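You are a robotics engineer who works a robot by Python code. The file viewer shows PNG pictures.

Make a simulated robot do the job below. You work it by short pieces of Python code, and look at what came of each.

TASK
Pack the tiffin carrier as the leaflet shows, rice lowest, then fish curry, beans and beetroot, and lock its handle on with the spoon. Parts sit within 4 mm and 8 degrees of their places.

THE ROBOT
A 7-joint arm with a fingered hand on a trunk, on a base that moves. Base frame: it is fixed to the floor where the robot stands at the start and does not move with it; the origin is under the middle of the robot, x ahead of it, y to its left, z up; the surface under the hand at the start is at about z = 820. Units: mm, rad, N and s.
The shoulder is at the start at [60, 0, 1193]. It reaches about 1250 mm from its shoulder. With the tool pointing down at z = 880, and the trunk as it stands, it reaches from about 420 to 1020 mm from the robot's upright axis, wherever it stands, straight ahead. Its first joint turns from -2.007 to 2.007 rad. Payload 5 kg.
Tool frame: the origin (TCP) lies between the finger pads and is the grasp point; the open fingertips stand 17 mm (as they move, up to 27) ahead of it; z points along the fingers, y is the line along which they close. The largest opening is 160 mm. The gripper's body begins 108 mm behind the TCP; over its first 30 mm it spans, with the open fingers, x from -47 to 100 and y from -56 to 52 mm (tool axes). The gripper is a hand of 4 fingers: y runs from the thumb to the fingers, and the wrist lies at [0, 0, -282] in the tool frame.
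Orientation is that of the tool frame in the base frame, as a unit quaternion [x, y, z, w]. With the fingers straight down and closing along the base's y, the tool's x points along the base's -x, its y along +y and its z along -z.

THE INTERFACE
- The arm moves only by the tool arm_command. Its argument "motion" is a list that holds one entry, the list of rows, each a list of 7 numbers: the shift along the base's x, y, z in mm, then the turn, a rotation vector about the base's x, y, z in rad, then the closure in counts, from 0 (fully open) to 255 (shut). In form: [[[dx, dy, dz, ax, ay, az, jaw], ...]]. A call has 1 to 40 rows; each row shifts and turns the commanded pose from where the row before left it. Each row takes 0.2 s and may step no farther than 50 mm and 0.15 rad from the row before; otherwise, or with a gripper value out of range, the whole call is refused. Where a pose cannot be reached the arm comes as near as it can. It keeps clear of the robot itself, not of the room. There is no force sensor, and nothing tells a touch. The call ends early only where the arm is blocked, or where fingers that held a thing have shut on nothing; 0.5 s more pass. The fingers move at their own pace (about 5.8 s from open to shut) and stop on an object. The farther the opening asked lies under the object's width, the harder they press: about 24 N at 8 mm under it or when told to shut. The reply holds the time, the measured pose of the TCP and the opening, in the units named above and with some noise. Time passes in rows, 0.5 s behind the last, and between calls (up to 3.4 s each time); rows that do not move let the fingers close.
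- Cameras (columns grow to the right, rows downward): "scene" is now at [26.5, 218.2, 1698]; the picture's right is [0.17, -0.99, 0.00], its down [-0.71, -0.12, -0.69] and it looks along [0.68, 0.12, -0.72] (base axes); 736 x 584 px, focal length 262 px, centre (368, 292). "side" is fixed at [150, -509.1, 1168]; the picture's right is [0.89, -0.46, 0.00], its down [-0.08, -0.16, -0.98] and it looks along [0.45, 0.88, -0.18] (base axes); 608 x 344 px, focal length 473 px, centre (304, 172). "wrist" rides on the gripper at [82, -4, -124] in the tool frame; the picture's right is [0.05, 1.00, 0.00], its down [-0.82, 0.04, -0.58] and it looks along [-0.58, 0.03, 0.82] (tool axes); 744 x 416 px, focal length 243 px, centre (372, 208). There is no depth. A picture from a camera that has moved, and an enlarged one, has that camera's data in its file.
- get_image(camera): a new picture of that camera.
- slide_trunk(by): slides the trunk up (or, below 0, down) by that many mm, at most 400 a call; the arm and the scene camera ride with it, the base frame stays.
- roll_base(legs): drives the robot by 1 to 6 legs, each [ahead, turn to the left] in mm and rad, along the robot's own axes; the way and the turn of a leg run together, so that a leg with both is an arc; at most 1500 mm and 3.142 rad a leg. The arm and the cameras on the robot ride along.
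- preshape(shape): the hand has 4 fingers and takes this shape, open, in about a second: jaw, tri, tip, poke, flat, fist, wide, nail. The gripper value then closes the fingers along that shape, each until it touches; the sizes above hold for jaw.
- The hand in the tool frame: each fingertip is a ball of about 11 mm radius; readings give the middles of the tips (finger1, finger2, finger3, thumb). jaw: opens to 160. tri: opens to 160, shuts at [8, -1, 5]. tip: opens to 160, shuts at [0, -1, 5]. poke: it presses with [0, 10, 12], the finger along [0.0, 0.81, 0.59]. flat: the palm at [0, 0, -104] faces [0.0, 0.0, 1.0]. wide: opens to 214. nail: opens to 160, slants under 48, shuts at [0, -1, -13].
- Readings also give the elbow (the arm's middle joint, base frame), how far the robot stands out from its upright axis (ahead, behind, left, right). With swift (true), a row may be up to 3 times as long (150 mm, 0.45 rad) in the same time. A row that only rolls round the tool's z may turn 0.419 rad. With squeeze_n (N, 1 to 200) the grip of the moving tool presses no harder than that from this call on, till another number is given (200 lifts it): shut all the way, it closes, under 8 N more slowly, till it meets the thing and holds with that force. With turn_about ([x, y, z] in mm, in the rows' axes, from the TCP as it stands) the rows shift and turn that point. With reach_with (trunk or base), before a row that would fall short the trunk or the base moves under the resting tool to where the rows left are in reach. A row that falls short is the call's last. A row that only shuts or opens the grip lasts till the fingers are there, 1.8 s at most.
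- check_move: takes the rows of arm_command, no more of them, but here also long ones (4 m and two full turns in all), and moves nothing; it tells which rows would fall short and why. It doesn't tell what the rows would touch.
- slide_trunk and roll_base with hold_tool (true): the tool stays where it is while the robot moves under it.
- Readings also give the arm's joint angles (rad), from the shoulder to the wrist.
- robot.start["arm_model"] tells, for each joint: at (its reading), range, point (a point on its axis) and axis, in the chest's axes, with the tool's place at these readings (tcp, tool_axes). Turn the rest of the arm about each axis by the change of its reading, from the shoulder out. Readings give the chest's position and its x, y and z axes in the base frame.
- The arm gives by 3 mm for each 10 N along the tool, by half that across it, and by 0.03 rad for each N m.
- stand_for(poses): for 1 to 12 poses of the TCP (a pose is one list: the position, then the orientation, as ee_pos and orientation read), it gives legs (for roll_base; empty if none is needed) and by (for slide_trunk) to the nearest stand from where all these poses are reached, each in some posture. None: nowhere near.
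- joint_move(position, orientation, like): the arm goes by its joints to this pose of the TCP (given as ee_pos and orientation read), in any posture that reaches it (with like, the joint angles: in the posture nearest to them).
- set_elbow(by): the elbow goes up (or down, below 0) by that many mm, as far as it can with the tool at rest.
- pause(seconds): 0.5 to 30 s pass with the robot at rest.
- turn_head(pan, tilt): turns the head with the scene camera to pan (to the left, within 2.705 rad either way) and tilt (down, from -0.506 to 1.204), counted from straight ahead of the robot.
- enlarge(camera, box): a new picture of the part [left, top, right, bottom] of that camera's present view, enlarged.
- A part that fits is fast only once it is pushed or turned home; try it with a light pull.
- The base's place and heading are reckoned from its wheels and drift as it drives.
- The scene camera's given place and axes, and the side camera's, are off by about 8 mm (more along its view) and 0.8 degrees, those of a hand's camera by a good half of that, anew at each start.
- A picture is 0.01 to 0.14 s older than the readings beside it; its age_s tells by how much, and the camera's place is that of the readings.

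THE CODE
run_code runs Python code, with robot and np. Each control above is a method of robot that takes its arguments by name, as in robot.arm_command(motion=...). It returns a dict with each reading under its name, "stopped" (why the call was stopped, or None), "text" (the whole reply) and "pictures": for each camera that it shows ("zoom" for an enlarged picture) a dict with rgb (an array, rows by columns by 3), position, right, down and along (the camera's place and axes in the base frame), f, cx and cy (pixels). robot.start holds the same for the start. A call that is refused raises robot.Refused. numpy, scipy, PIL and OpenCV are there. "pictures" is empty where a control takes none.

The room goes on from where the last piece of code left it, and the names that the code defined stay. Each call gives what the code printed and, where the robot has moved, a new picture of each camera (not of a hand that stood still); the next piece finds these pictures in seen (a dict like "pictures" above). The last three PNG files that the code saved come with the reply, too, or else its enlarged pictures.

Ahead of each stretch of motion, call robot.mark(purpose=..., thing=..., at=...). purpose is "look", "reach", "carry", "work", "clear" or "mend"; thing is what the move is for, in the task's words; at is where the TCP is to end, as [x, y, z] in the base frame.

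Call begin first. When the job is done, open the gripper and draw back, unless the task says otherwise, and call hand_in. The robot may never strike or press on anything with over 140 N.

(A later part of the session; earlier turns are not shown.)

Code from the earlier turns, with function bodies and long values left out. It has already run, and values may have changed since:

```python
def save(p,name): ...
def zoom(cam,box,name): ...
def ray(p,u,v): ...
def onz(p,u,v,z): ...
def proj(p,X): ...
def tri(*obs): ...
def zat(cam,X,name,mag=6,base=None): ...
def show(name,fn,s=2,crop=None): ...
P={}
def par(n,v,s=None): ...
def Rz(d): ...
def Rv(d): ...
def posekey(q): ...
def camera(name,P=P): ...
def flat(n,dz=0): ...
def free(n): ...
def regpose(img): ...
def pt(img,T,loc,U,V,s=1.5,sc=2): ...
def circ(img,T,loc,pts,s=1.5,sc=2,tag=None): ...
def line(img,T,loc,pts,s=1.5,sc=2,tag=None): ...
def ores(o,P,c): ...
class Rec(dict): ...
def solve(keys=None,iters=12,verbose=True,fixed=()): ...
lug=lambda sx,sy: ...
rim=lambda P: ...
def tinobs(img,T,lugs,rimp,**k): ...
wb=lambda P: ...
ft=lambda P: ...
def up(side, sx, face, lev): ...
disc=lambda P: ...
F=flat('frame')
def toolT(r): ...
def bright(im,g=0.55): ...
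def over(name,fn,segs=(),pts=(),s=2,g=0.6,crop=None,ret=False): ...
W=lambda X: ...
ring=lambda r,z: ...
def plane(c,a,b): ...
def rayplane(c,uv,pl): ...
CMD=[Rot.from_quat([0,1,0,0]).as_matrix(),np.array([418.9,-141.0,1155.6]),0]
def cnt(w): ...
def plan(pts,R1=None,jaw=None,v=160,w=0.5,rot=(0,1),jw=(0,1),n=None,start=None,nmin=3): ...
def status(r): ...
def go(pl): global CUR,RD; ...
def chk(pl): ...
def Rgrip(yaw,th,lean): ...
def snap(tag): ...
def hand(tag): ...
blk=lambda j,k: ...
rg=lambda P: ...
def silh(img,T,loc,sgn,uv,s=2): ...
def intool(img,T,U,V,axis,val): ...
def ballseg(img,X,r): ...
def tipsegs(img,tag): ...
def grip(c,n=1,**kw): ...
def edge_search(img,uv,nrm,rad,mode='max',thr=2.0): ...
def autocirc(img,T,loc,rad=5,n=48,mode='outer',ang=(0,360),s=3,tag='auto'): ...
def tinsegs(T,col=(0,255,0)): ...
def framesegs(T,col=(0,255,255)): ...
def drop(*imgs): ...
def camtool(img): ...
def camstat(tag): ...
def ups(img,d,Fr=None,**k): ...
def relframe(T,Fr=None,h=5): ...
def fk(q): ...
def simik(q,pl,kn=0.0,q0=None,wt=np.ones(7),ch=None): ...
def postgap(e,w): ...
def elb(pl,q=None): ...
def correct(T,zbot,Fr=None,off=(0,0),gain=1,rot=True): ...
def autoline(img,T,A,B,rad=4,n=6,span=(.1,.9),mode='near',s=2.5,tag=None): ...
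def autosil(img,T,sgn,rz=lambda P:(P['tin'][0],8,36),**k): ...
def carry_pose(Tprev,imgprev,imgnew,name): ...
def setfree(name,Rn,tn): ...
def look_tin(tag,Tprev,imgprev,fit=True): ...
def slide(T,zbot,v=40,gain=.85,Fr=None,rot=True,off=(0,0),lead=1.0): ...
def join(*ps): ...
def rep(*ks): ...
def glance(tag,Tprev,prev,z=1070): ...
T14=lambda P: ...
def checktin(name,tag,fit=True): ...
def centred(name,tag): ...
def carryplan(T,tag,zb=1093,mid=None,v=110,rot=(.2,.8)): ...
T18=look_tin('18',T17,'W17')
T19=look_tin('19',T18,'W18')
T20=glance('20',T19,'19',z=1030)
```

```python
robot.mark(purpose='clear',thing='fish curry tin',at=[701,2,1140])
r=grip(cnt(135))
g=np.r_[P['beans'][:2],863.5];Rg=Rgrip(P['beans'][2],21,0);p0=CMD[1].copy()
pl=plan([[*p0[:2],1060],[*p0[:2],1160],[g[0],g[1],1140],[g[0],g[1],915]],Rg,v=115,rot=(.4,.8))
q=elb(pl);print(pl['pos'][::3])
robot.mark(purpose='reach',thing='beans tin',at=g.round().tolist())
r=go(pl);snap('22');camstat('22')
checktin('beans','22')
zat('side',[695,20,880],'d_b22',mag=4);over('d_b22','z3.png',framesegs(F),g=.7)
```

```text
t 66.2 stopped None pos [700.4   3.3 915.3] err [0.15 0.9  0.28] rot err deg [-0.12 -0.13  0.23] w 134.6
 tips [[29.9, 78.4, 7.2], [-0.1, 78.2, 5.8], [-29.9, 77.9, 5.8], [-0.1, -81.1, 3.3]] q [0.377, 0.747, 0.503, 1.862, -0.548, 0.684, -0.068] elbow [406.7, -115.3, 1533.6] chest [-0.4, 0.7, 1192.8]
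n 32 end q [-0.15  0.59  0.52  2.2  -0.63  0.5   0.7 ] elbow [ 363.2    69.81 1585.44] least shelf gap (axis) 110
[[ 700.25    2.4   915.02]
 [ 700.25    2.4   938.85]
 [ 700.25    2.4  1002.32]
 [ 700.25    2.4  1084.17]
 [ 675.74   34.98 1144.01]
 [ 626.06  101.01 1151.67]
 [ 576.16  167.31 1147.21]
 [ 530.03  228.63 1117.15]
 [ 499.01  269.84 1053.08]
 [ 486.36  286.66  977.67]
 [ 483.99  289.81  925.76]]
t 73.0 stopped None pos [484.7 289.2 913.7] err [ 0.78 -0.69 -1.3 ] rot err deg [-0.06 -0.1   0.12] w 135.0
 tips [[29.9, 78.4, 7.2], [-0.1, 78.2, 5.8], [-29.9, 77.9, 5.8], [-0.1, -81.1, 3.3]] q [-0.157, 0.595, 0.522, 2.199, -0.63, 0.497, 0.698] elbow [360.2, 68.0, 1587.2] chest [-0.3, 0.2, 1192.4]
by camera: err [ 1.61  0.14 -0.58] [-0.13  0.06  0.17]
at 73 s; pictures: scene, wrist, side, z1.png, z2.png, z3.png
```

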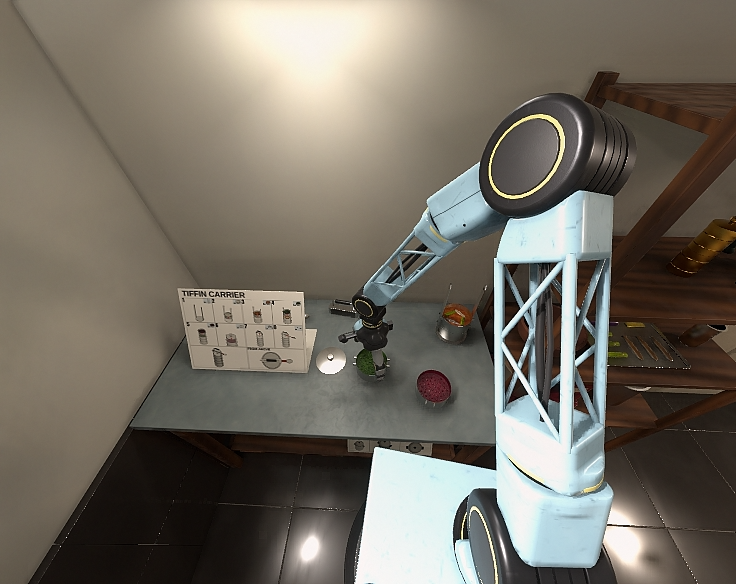

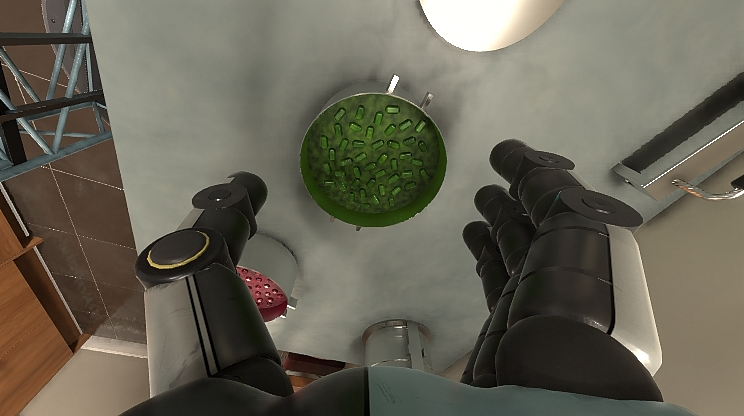

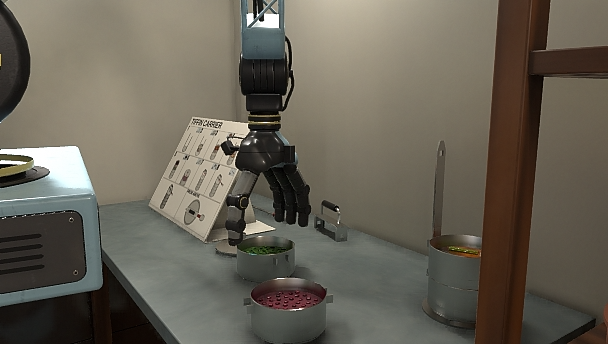

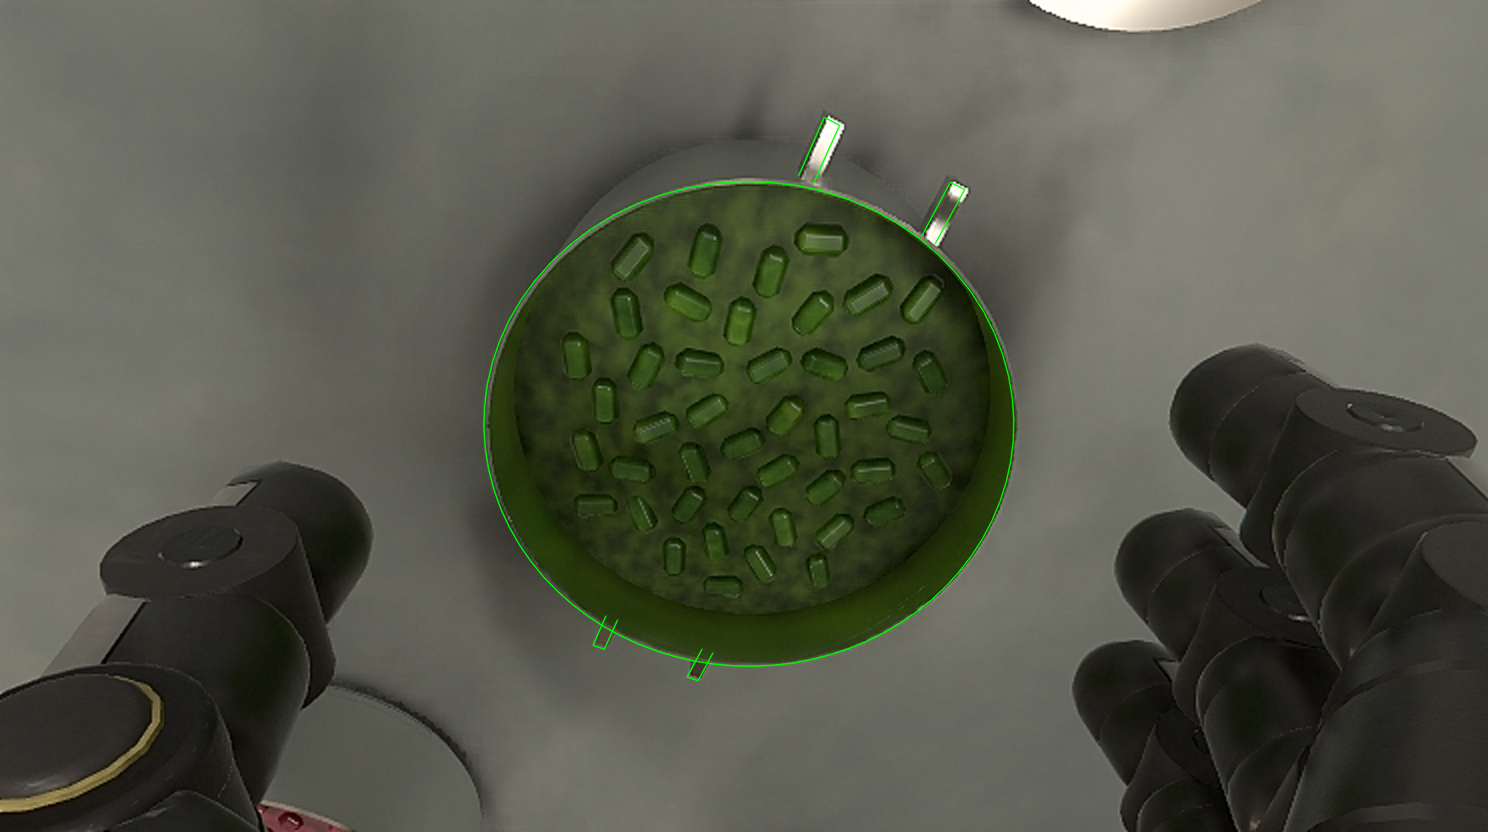

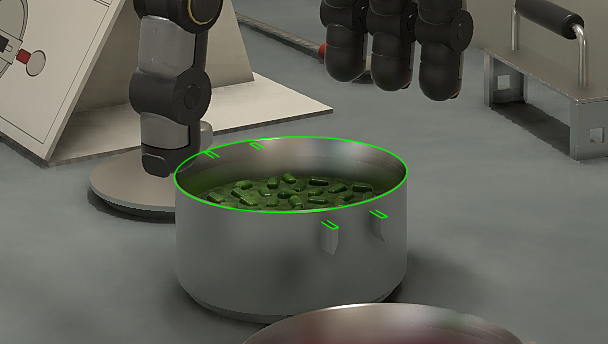

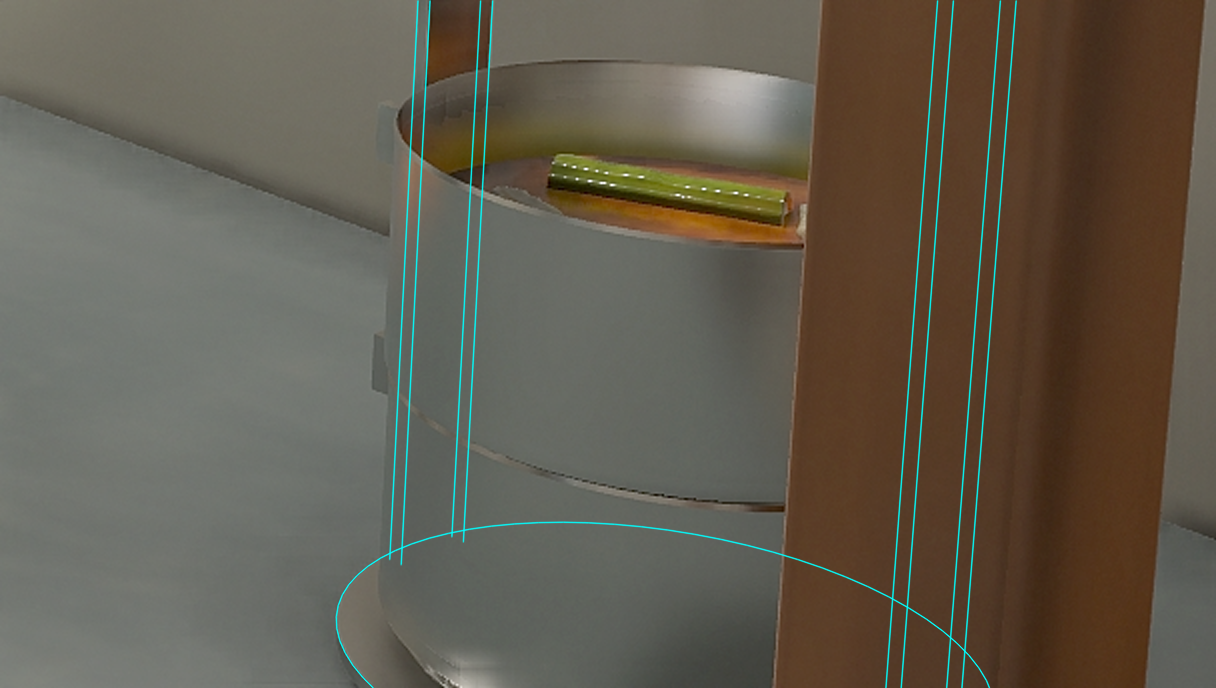

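```python
def rimheight(img,z,name,angs=((130,235),(40,85))):
    par(name,[*P['frame'][:2],z,0,0,P['frame'][2]],[.7,.7,5,.3,.3,.3]);T=free(name)
    for rad in (8,3):
        for i,a in enumerate(angs): autocirc(img,T,rim,rad,n=14,ang=a,tag=name+str(i))
        solve([name],verbose=False)
    print(name,P[name]);return T
rimheight('d_b22',873,'st2');rimheight('d_b15',823,'st1')
zat('side',[735,450,850],'d_handle22',mag=7);zat('wrist',[720,440,845],'w_handle22',mag=3.3);zat('wrist',[487,430,835],'w_lid22',mag=3.5)
r=go(plan([g+[0,.3,0]],v=55));snap('23');camstat('23')
ok=centred('beans','23')
if ok:
    r=grip(cnt(92));snap('24');ok=centred('beans','24')
if ok:
    T24=free('t24');pl=carryplan(T24,'24',v=115);elb(pl);print(pl['pos'][::2])
```

```text
st2 [700.15   0.07 873.89   0.14   0.01   7.46]
st1 [700.35  -0.11 823.58  -0.01  -0.15   7.46]
t 74.4 stopped None pos [484.2 292.1 862.8] err [ 0.28  1.91 -0.7 ] rot err deg [-0.16 -0.04  0.12] w 135.0
 tips [[29.9, 78.4, 7.2], [-0.1, 78.2, 5.8], [-29.9, 77.9, 5.8], [-0.1, -81.1, 3.3]] q [-0.248, 0.677, 0.415, 2.192, -0.705, 0.403, 0.768] elbow [390.1, 99.6, 1560.0] chest [-0.2, 0.1, 1192.4]
by camera: err [ 0.59  1.16 -0.97] [-0.13  0.04  0.19]
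in tool [-0.11 -1.02 43.88] n 36 med 0.5060649203011889
t 76.1 stopped None pos [484.1 292.1 862.8] err [ 0.18  1.91 -0.7 ] rot err deg [-0.26  0.02  0.28] w 94.2
 tips [[31.0, 53.7, 6.1], [-0.9, 62.2, 6.4], [-30.6, 54.9, 5.8], [-0.2, -64.5, 4.4]] q [-0.248, 0.677, 0.414, 2.194, -0.705, 0.403, 0.77] elbow [390.1, 99.6, 1560.0] chest [-0.3, 0.2, 1192.4]
in tool [ 0.01 -1.33 43.56] n 36 med 0.29830100022344097
n 27 end q [ 0.49  0.47  0.65  1.76 -0.33  1.02 -0.22] elbow [ 297.96  -97.88 1622.21] least shelf gap (axis) 144
[[ 483.92  290.19  863.5 ]
 [ 483.95  290.16  876.29]
 [ 484.35  289.63  911.93]
 [ 485.89  287.57  962.78]
 [ 489.38  282.92 1018.25]
 [ 495.77  274.41 1073.03]
 [ 508.93  256.85 1123.87]
 [ 535.71  221.15 1156.51]
 [ 567.83  178.32 1171.87]
 [ 601.14  133.91 1177.42]
 [ 634.63   89.25 1177.52]
 [ 667.24   45.78 1172.48]
 [ 692.38   12.25 1158.45]
 [ 700.73    1.11 1138.79]]
at 76 s; pictures: scene, wrist, side, z1.png
```

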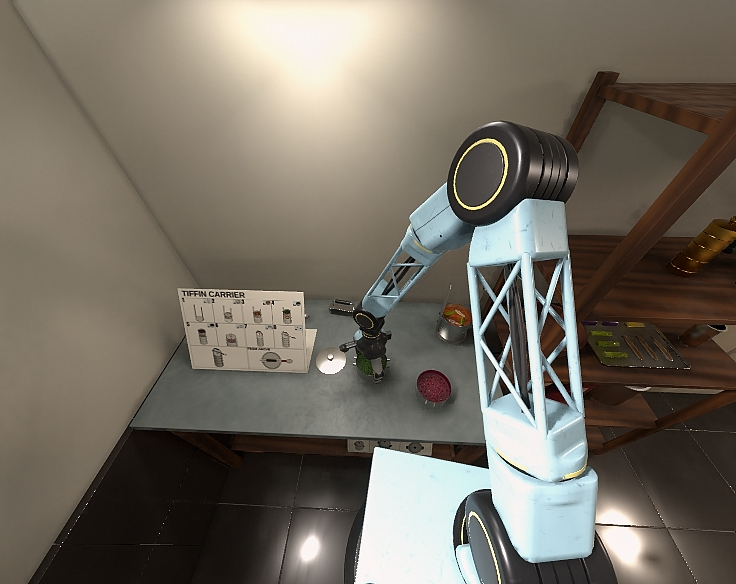

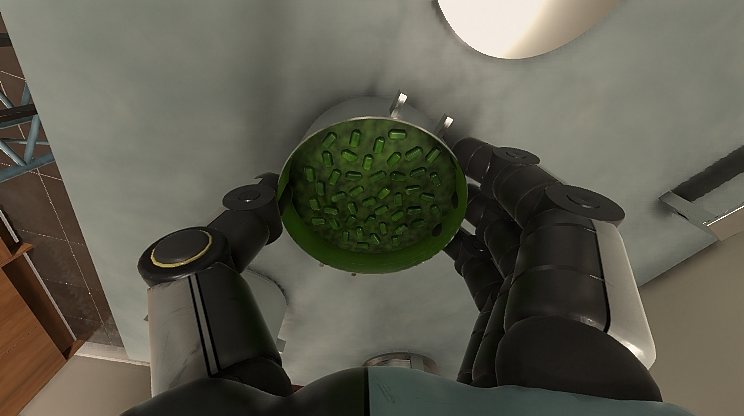

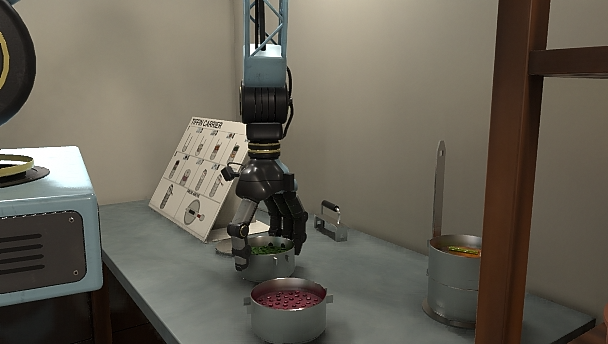

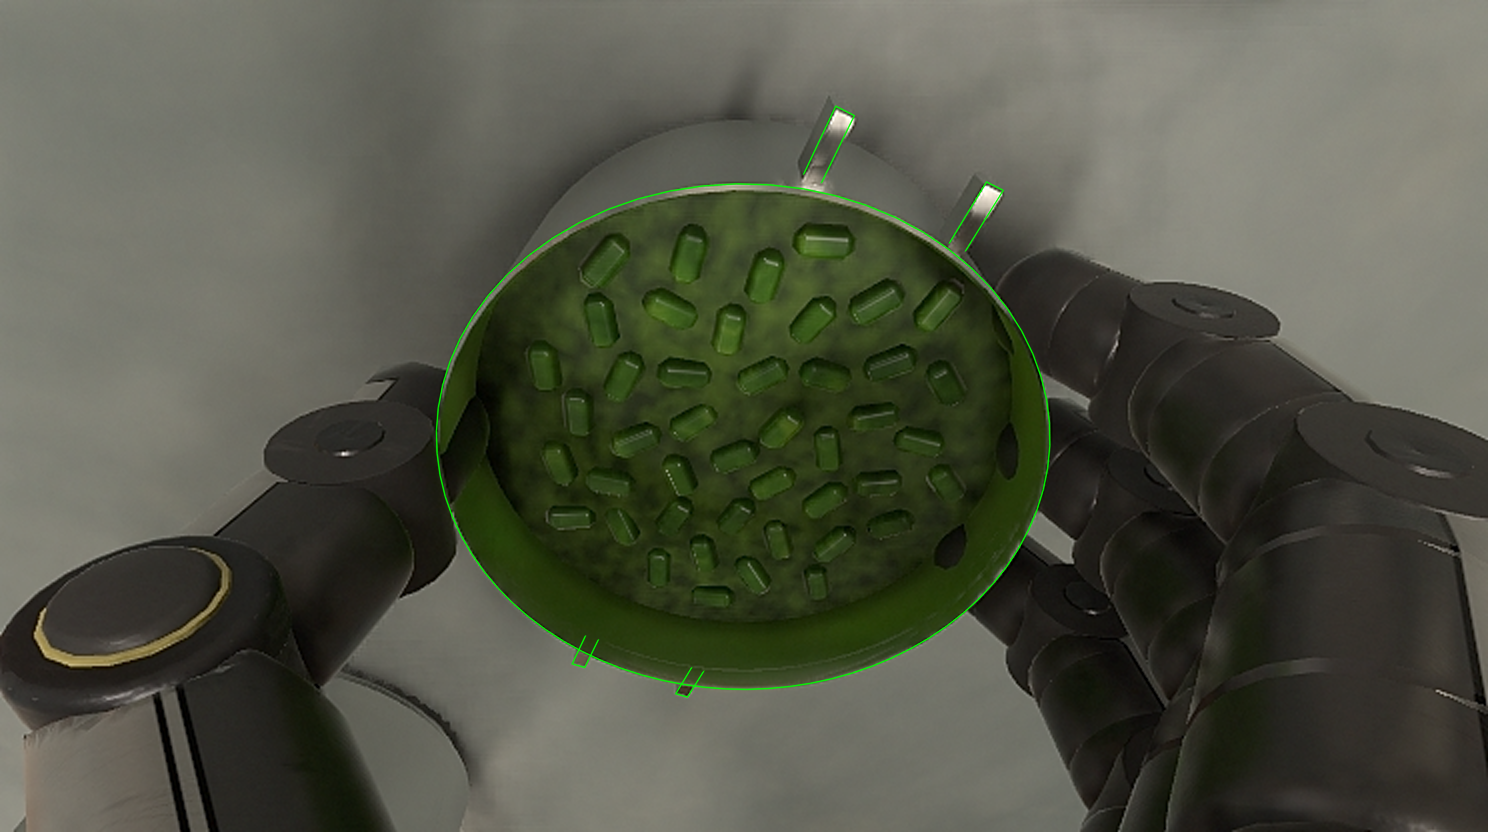

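```python
robot.mark(purpose='carry',thing='beans tin',at=[701,1,967])
r=go(pl);snap('25');camstat('25')
T25=look_tin('25',T24,'W24')
```

```text
t 82.0 stopped None pos [ 701.4    0.7 1137.7] err [ 0.54 -0.25  2.14] rot err deg [0.15 0.19 0.22] w 94.3
 tips [[30.4, 54.9, 6.3], [0.2, 61.3, 6.4], [-30.3, 53.8, 6.3], [0.2, -67.6, 4.1]] q [0.494, 0.471, 0.649, 1.754, -0.326, 1.03, -0.229] elbow [300.3, -99.6, 1622.5] chest [-0.1, -0.0, 1192.6]
by camera: err [ 0.18 -0.84  1.32] [0.07 0.27 0.11]
{'w_t25': (0.75, 1.9), 's_t25': (0.49, 1.1), 'd_t25': (0.63, 1.0), 'w_tb25': (0.43, 1.0)}
t25 [ 700.63   -1.25 1092.77   -0.18   -0.26    7.21] +- [0.21 0.21 0.24 0.2  0.24 0.16]
n_wrist_658.0_70.0_1260.7 [ 0.94  0.38  0.15  0.05 -0.06  0.05] +- [0.25 0.21 0.32 0.06 0.07 0.08]
n_scene_26.9_218.3_1697.6 [ 0.   -0.06 -0.01  0.01  0.01 -0.02] +- [0.48 0.47 0.48 0.06 0.04 0.06]
rel bottom [  0.41  -1.48 277.87] rel top [  0.21  -1.29 327.37] rot [-0.22 -0.24 -0.25]
at 82 s; pictures: scene, wrist, side, z1.png, z2.png, z3.png
```

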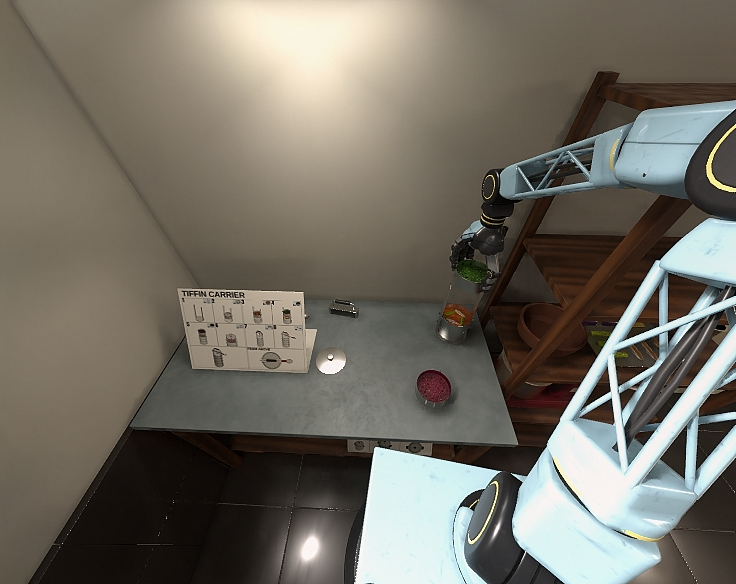

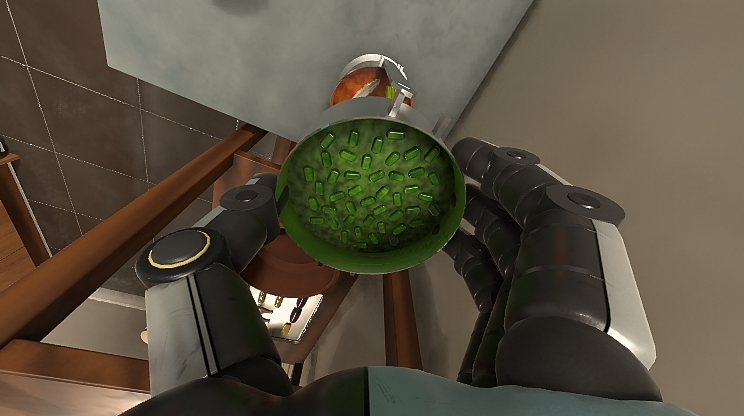

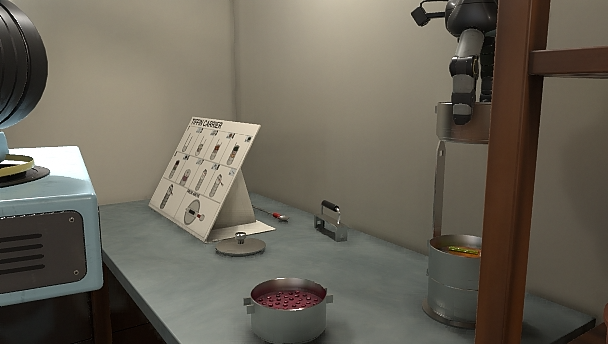

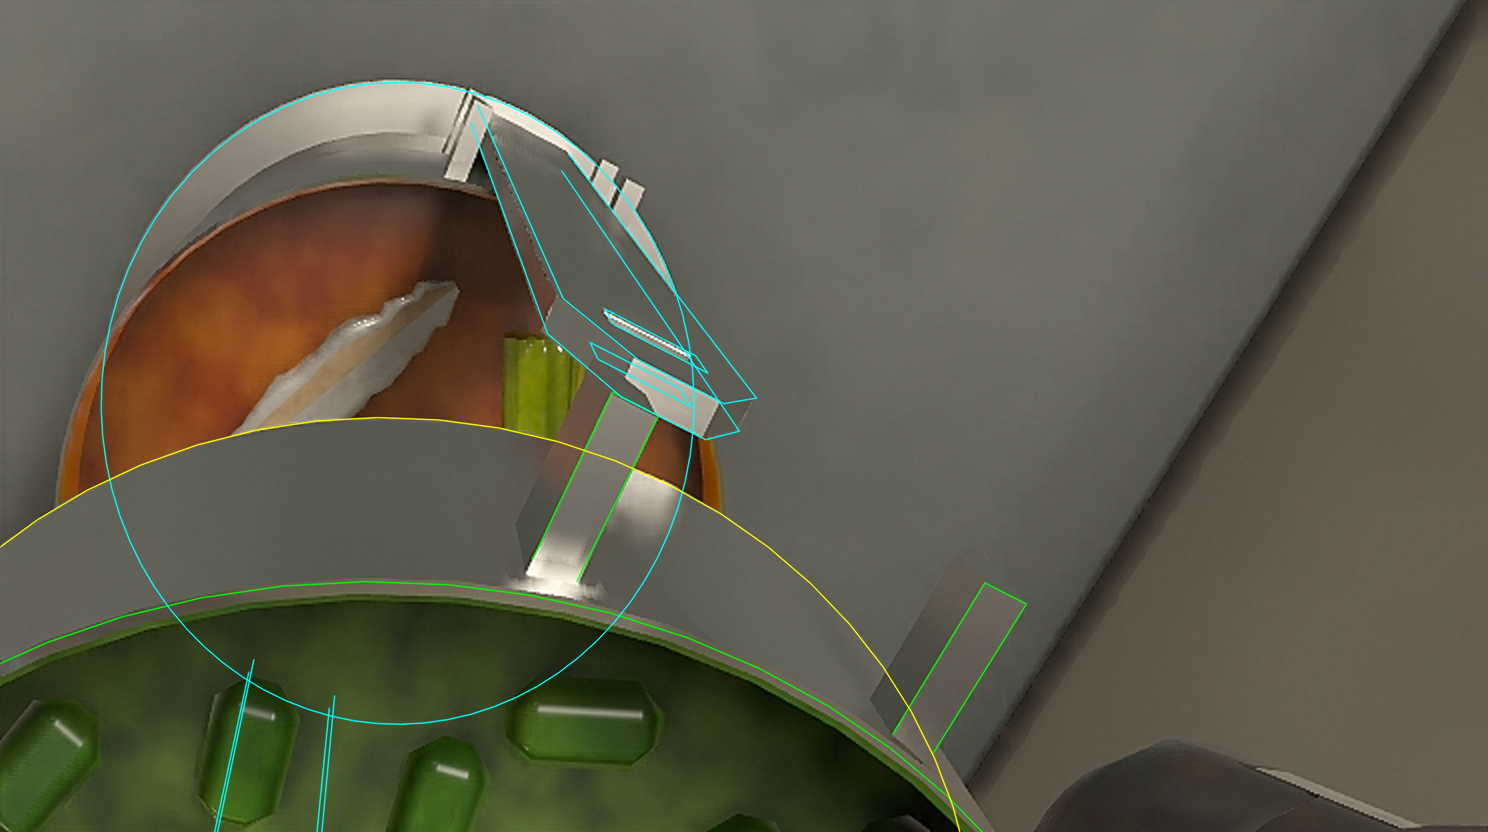

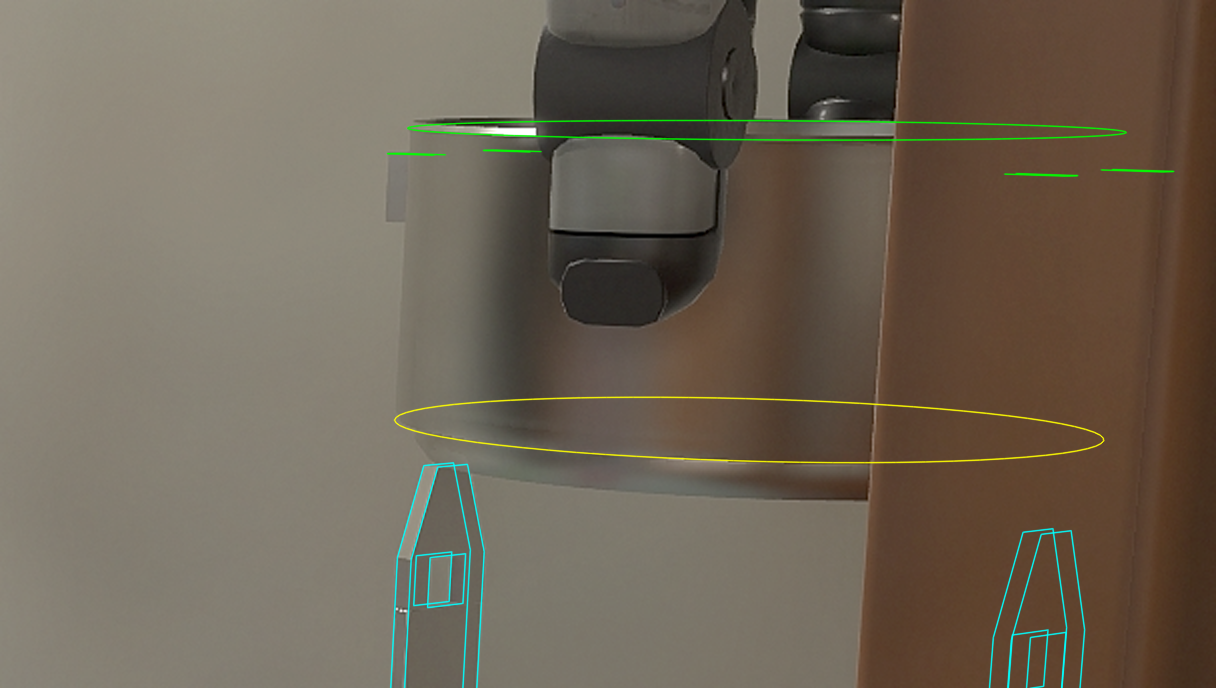

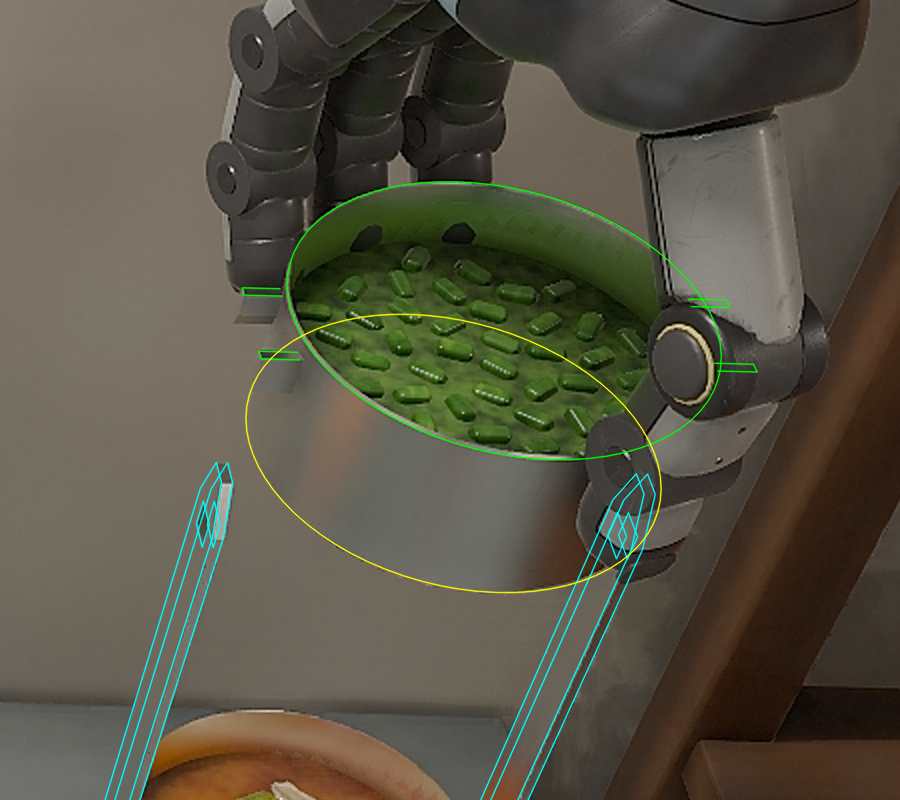

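```python
zat('side',[487,440,835],'d_lid25',mag=6);zat('scene',[487,440,835],'s_lid25',mag=9)
r=go(slide(T25,1076,v=17,gain=.85,lead=1));snap('26');camstat('26')
T26=look_tin('26',T25,'W25')
def entered(k):
    v=P[k];return v[2]<1078.5 and np.hypot(v[3],v[4])<.9 and np.linalg.norm(v[:2]-P['frame'][:2])<2
print(entered('t26'))
if entered('t26'):
    a=slide(T26,921.5,v=42,gain=.4);r=go(a);snap('27');camstat('27')
    T27=glance('27',T26,'26',z=1050)
    zat('side',[695,20,925],'d_b27',mag=3.5);over('d_b27','z2.png',g=.7)
```

```text
t 83.6 stopped None pos [ 701.1    1.9 1118.9] err [ 0.62 -0.15  0.11] rot err deg [-0.01 -0.03  0.  ] w 94.3
 tips [[30.4, 54.9, 6.3], [0.2, 61.3, 6.4], [-30.3, 53.8, 6.3], [0.2, -67.6, 4.1]] q [0.503, 0.492, 0.667, 1.773, -0.356, 1.002, -0.202] elbow [308.5, -106.7, 1617.9] chest [-0.1, -0.0, 1192.7]
by camera: err [ 0.42 -0.02  1.43] [-0.07  0.09 -0.15]
{'w_t26': (0.89, 1.8), 's_t26': (0.58, 1.3), 'd_t26': (0.33, 0.8), 'w_tb26': (0.44, 1.0)}
t26 [ 700.03   -0.18 1076.1     0.03   -0.23    7.24] +- [0.2  0.2  0.24 0.2  0.24 0.16]
n_wrist_658.0_71.9_1244.1 [ 0.49 -0.22  0.12 -0.03 -0.05  0.  ] +- [0.24 0.2  0.33 0.06 0.07 0.08]
n_scene_26.8_218.2_1697.8 [ 0.04 -0.11  0.05 -0.   -0.01 -0.04] +- [0.48 0.47 0.48 0.06 0.04 0.06]
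rel bottom [ -0.05  -0.36 261.2 ] rel top [ -0.25  -0.36 310.7 ] rot [ 0.   -0.23 -0.22]
True
t 87.8 stopped None pos [700.9   2.5 968. ] err [0.36 0.3  3.81] rot err deg [-0.05 -0.22 -0.09] w 94.8
 tips [[30.4, 54.9, 6.3], [0.2, 61.3, 6.4], [-30.3, 53.8, 6.3], [0.2, -67.6, 4.1]] q [0.4, 0.668, 0.531, 1.859, -0.483, 0.747, -0.101] elbow [382.5, -111.5, 1559.2] chest [-0.5, -0.1, 1192.9]
by camera: err [ 1.03 -0.75  2.79] [-0.01 -0.15 -0.19]
rel bottom [  0.03  -0.62 107.76] rel top [ -0.4   -0.7  157.26] rot [ 0.09 -0.49 -0.18]
at 88 s; pictures: scene, wrist, side, z1.png, z3.png, z2.png
```

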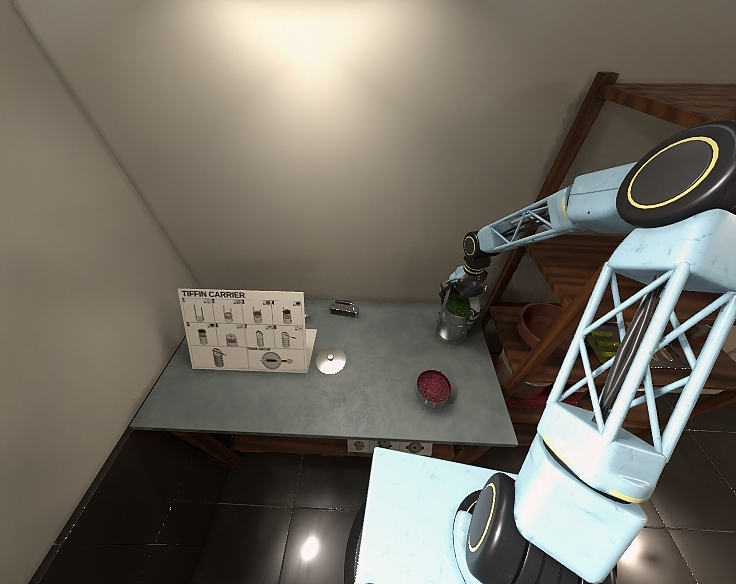

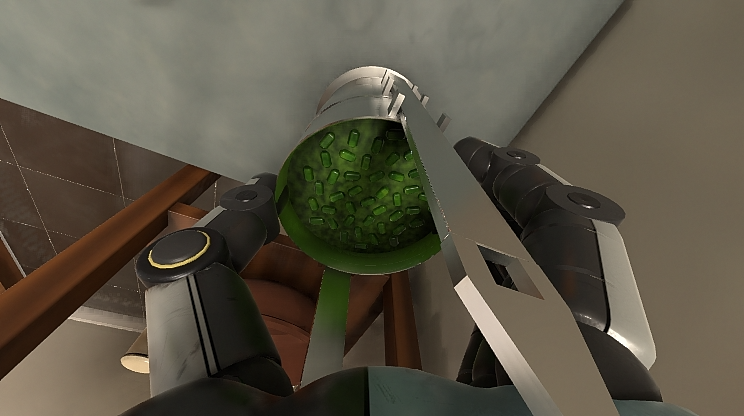

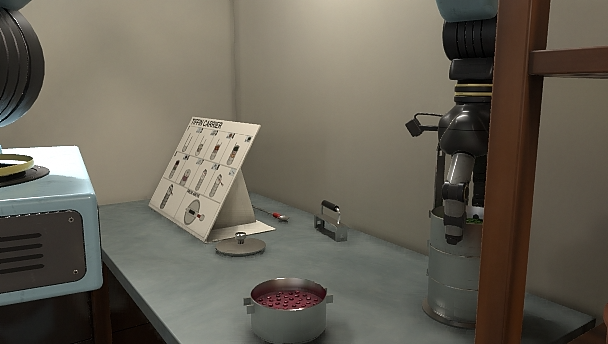

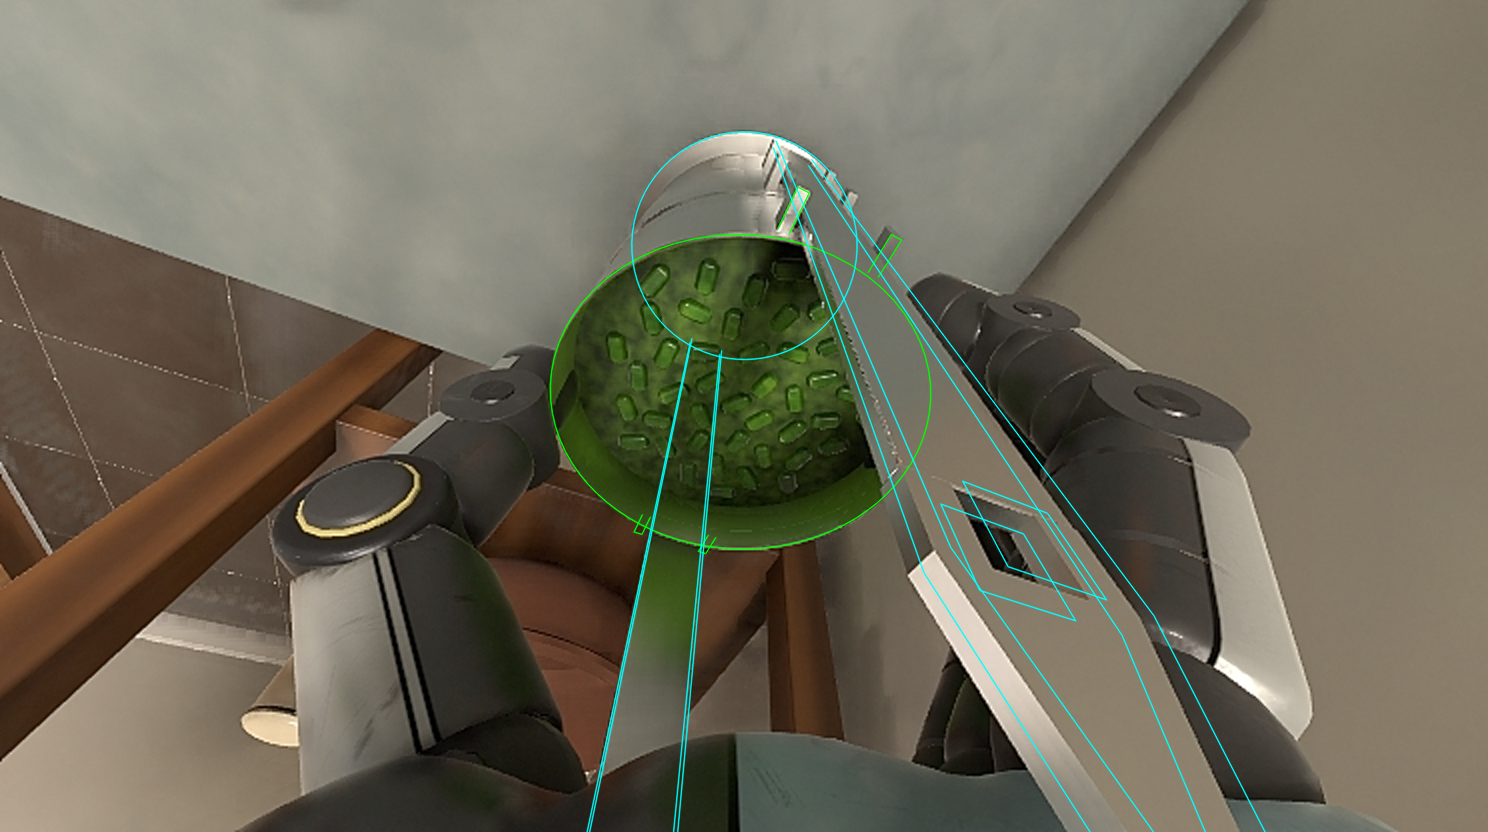

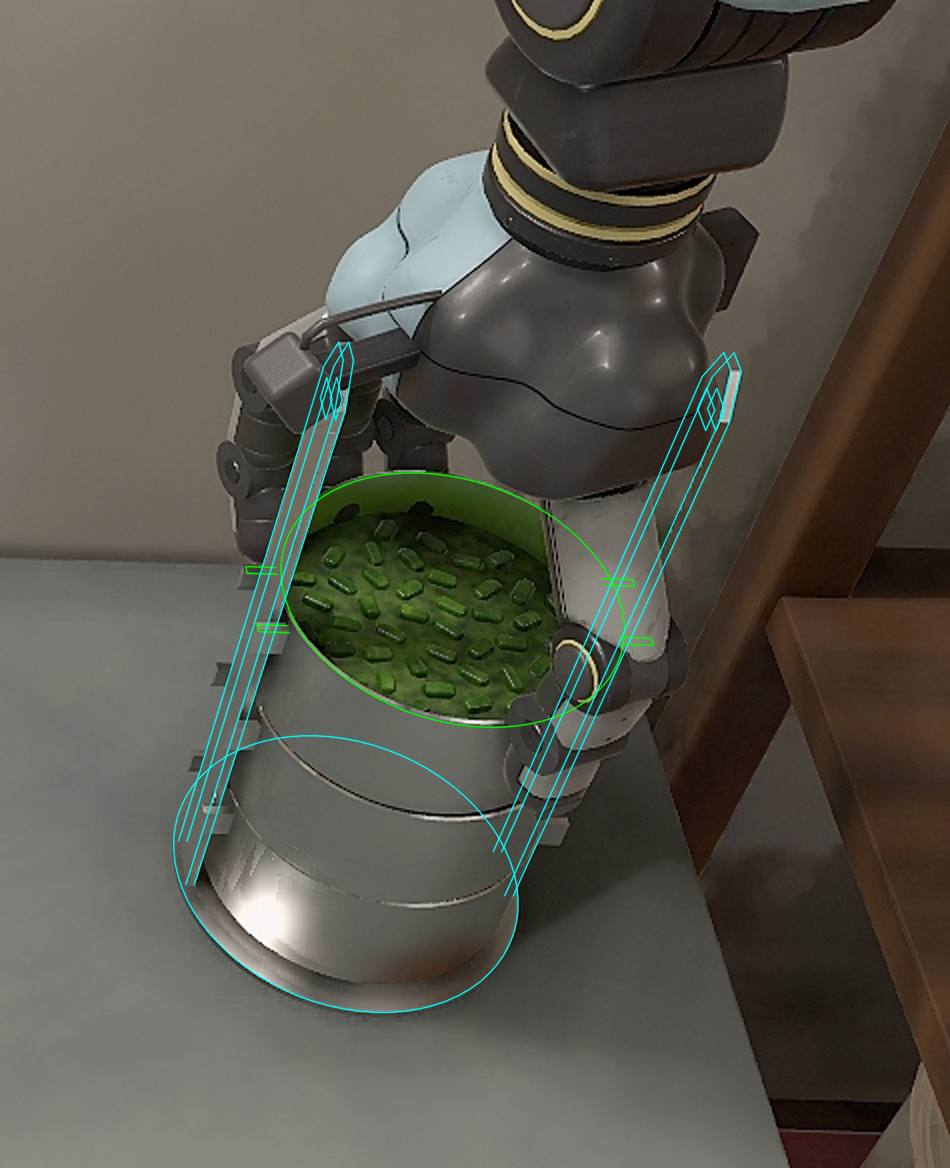

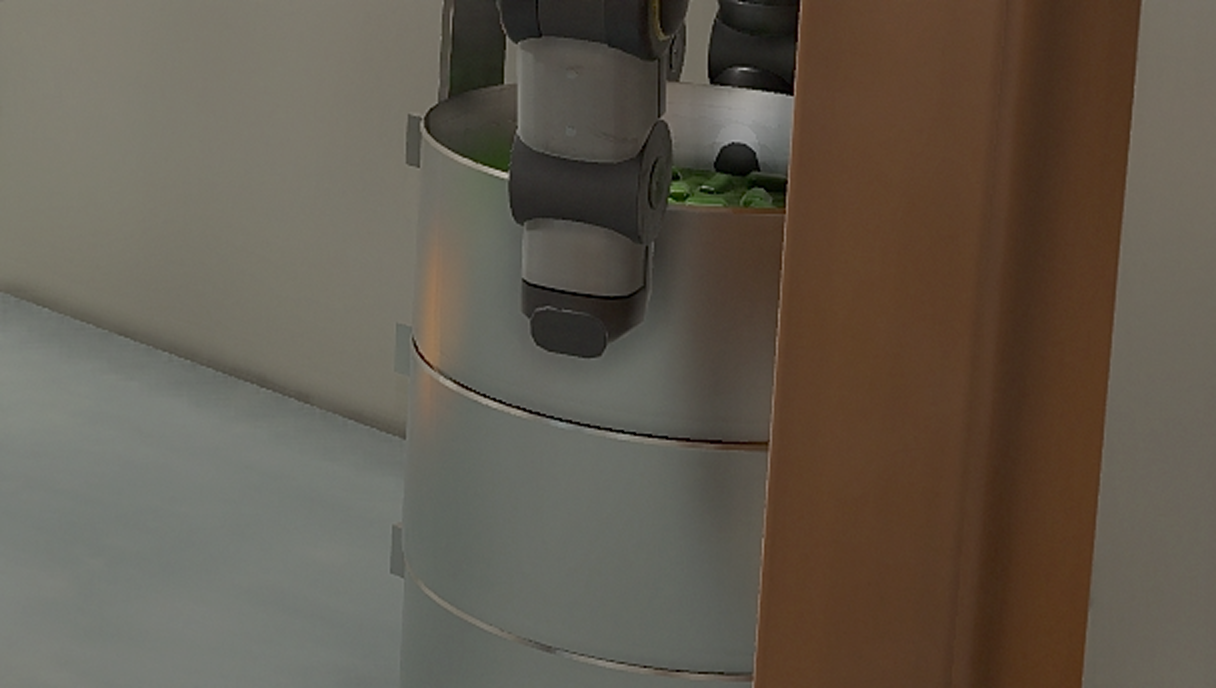

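```python
robot.mark(purpose='clear',thing='beans tin',at=[701,2,1140])
r=grip(cnt(135));snap('28')
zat('side',[695,20,925],'d_b28',mag=3.5);over('d_b28','z2.png',g=.7);rimheight('d_b28',923,'st3')
g=np.r_[P['beet'][:2],863.5];Rg=Rgrip(P['beet'][2],0,0);p0=CMD[1].copy()
pl=plan([[*p0[:2],1070],[*p0[:2],1155],[g[0],g[1],1130],[g[0],g[1],915]],Rg,v=115,rot=(.35,.85))
q=elb(pl);print(pl['pos'][::3])
pl2=plan([g],start=pl['end']);q=elb(pl2,q)
pl3=plan([[*g[:2],1020],[470,65,1175],[700,1,1180],[700,1,1136]],Rgrip(7.5,0,0),start=pl2['end'],rot=(.2,.8));q=elb(pl3,q)
```

```text
t 89.6 stopped None pos [701.1   3.3 964.3] err [0.56 1.1  0.11] rot err deg [ 0.   -0.12 -0.09] w 135.5
 tips [[30.5, 76.9, 7.5], [0.1, 78.2, 6.1], [-29.3, 78.0, 7.3], [-0.2, -79.2, 4.0]] q [0.398, 0.67, 0.529, 1.862, -0.485, 0.742, -0.099] elbow [380.6, -109.3, 1560.2] chest [-0.3, -0.0, 1192.8]
st3 [699.73   0.41 924.16   0.15  -0.18   7.46]
n 27 end q [ 0.25  0.45  0.49  2.52 -0.75  0.3  -0.46] elbow [ 306.65  -40.94 1626.92] least shelf gap (axis) 120
[[ 700.54    2.2   964.19]
 [ 700.54    2.2   991.56]
 [ 700.54    2.2  1060.85]
 [ 684.59    6.58 1135.21]
 [ 607.24   27.81 1145.15]
 [ 529.6    49.11 1134.79]
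 [ 468.33   65.93 1086.07]
 [ 439.05   73.96 1011.06]
 [ 430.94   76.19  942.36]
 [ 430.35   76.35  915.  ]]
n 3 end q [ 0.01  0.55  0.24  2.51 -0.92  0.15 -0.29] elbow [ 356.47    5.88 1596.55] least shelf gap (axis) 245
n 18 end q [ 0.51  0.47  0.67  1.76 -0.34  1.03  0.16] elbow [ 297.76 -102.6  1621.66] least shelf gap (axis) 141
at 90 s; pictures: scene, wrist, side, z2.png
```

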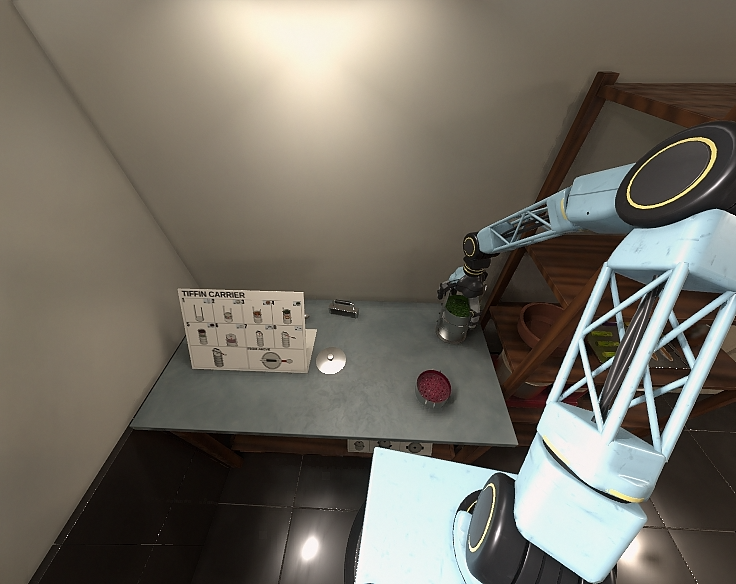

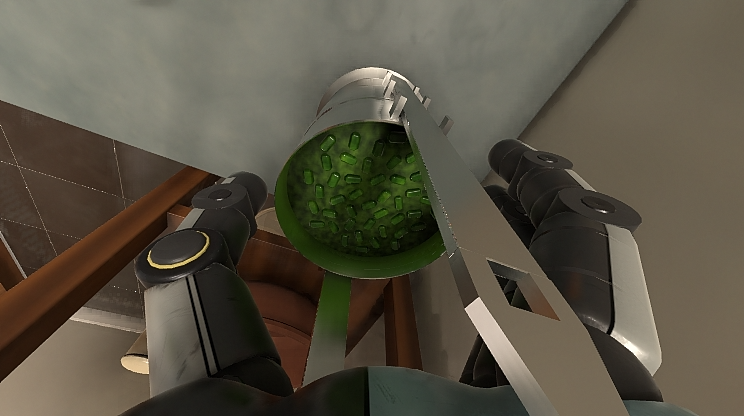

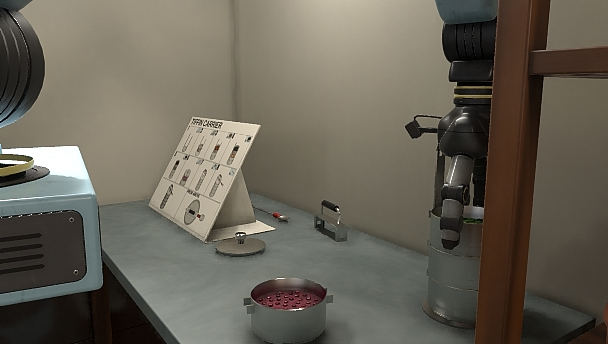

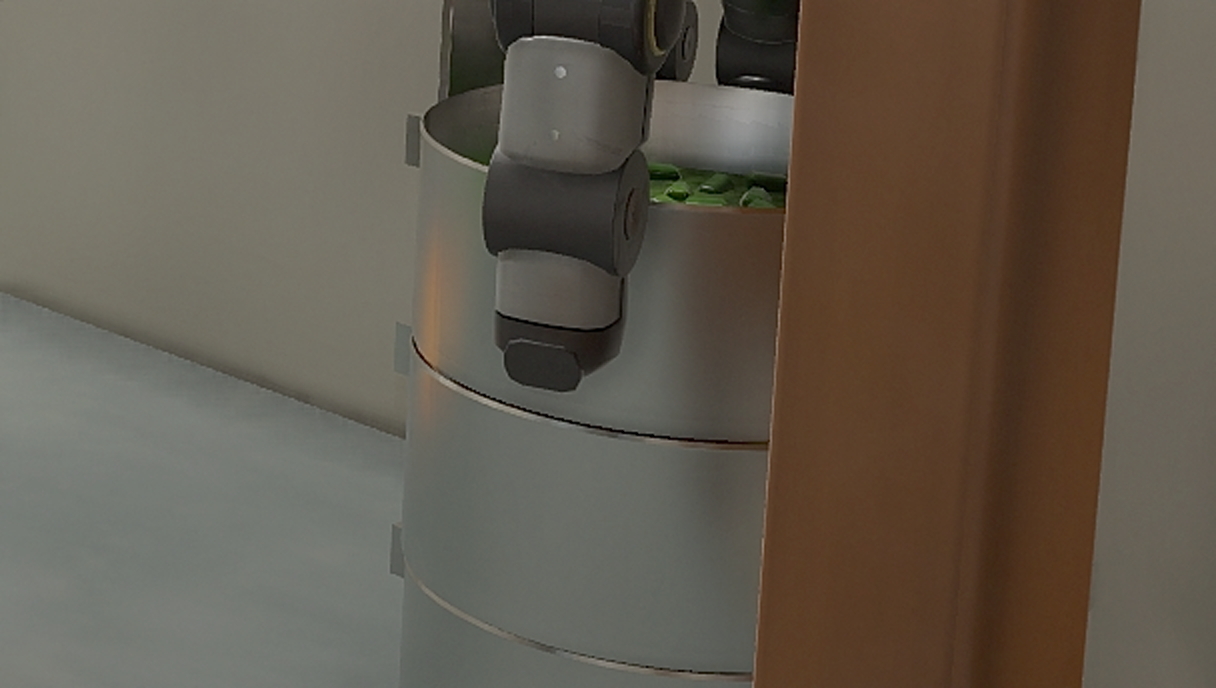

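```python
chk(join(pl,pl2))
robot.mark(purpose='reach',thing='beetroot tin',at=g.round().tolist())
r=go(pl);snap('29');camstat('29')
checktin('beet','29')
```

```text
30 every row is in reach
fingertips at the last pose, as now bent (base frame): [[414.0, 157.0, 857.0], [444.0, 153.0, 858.0], [473.0, 148.0, 857.0], [416.0, -3.0, 860.0]]
t 95.3 stopped None pos [430.2  77.2 914.2] err [-0.15  0.85 -0.8 ] rot err deg [-0.22  0.13 -0.1 ] w 135.8
 tips [[30.5, 76.9, 7.5], [0.1, 78.2, 6.1], [-29.3, 78.0, 7.3], [-0.2, -79.2, 4.0]] q [0.248, 0.449, 0.499, 2.519, -0.761, 0.307, -0.445] elbow [306.9, -38.2, 1627.0] chest [0.6, 1.1, 1192.7]
by camera: err [ 0.35  0.73 -0.87] [-0.12  0.13 -0.21]
at 95 s; pictures: scene, wrist, side, z1.png, z2.png
```

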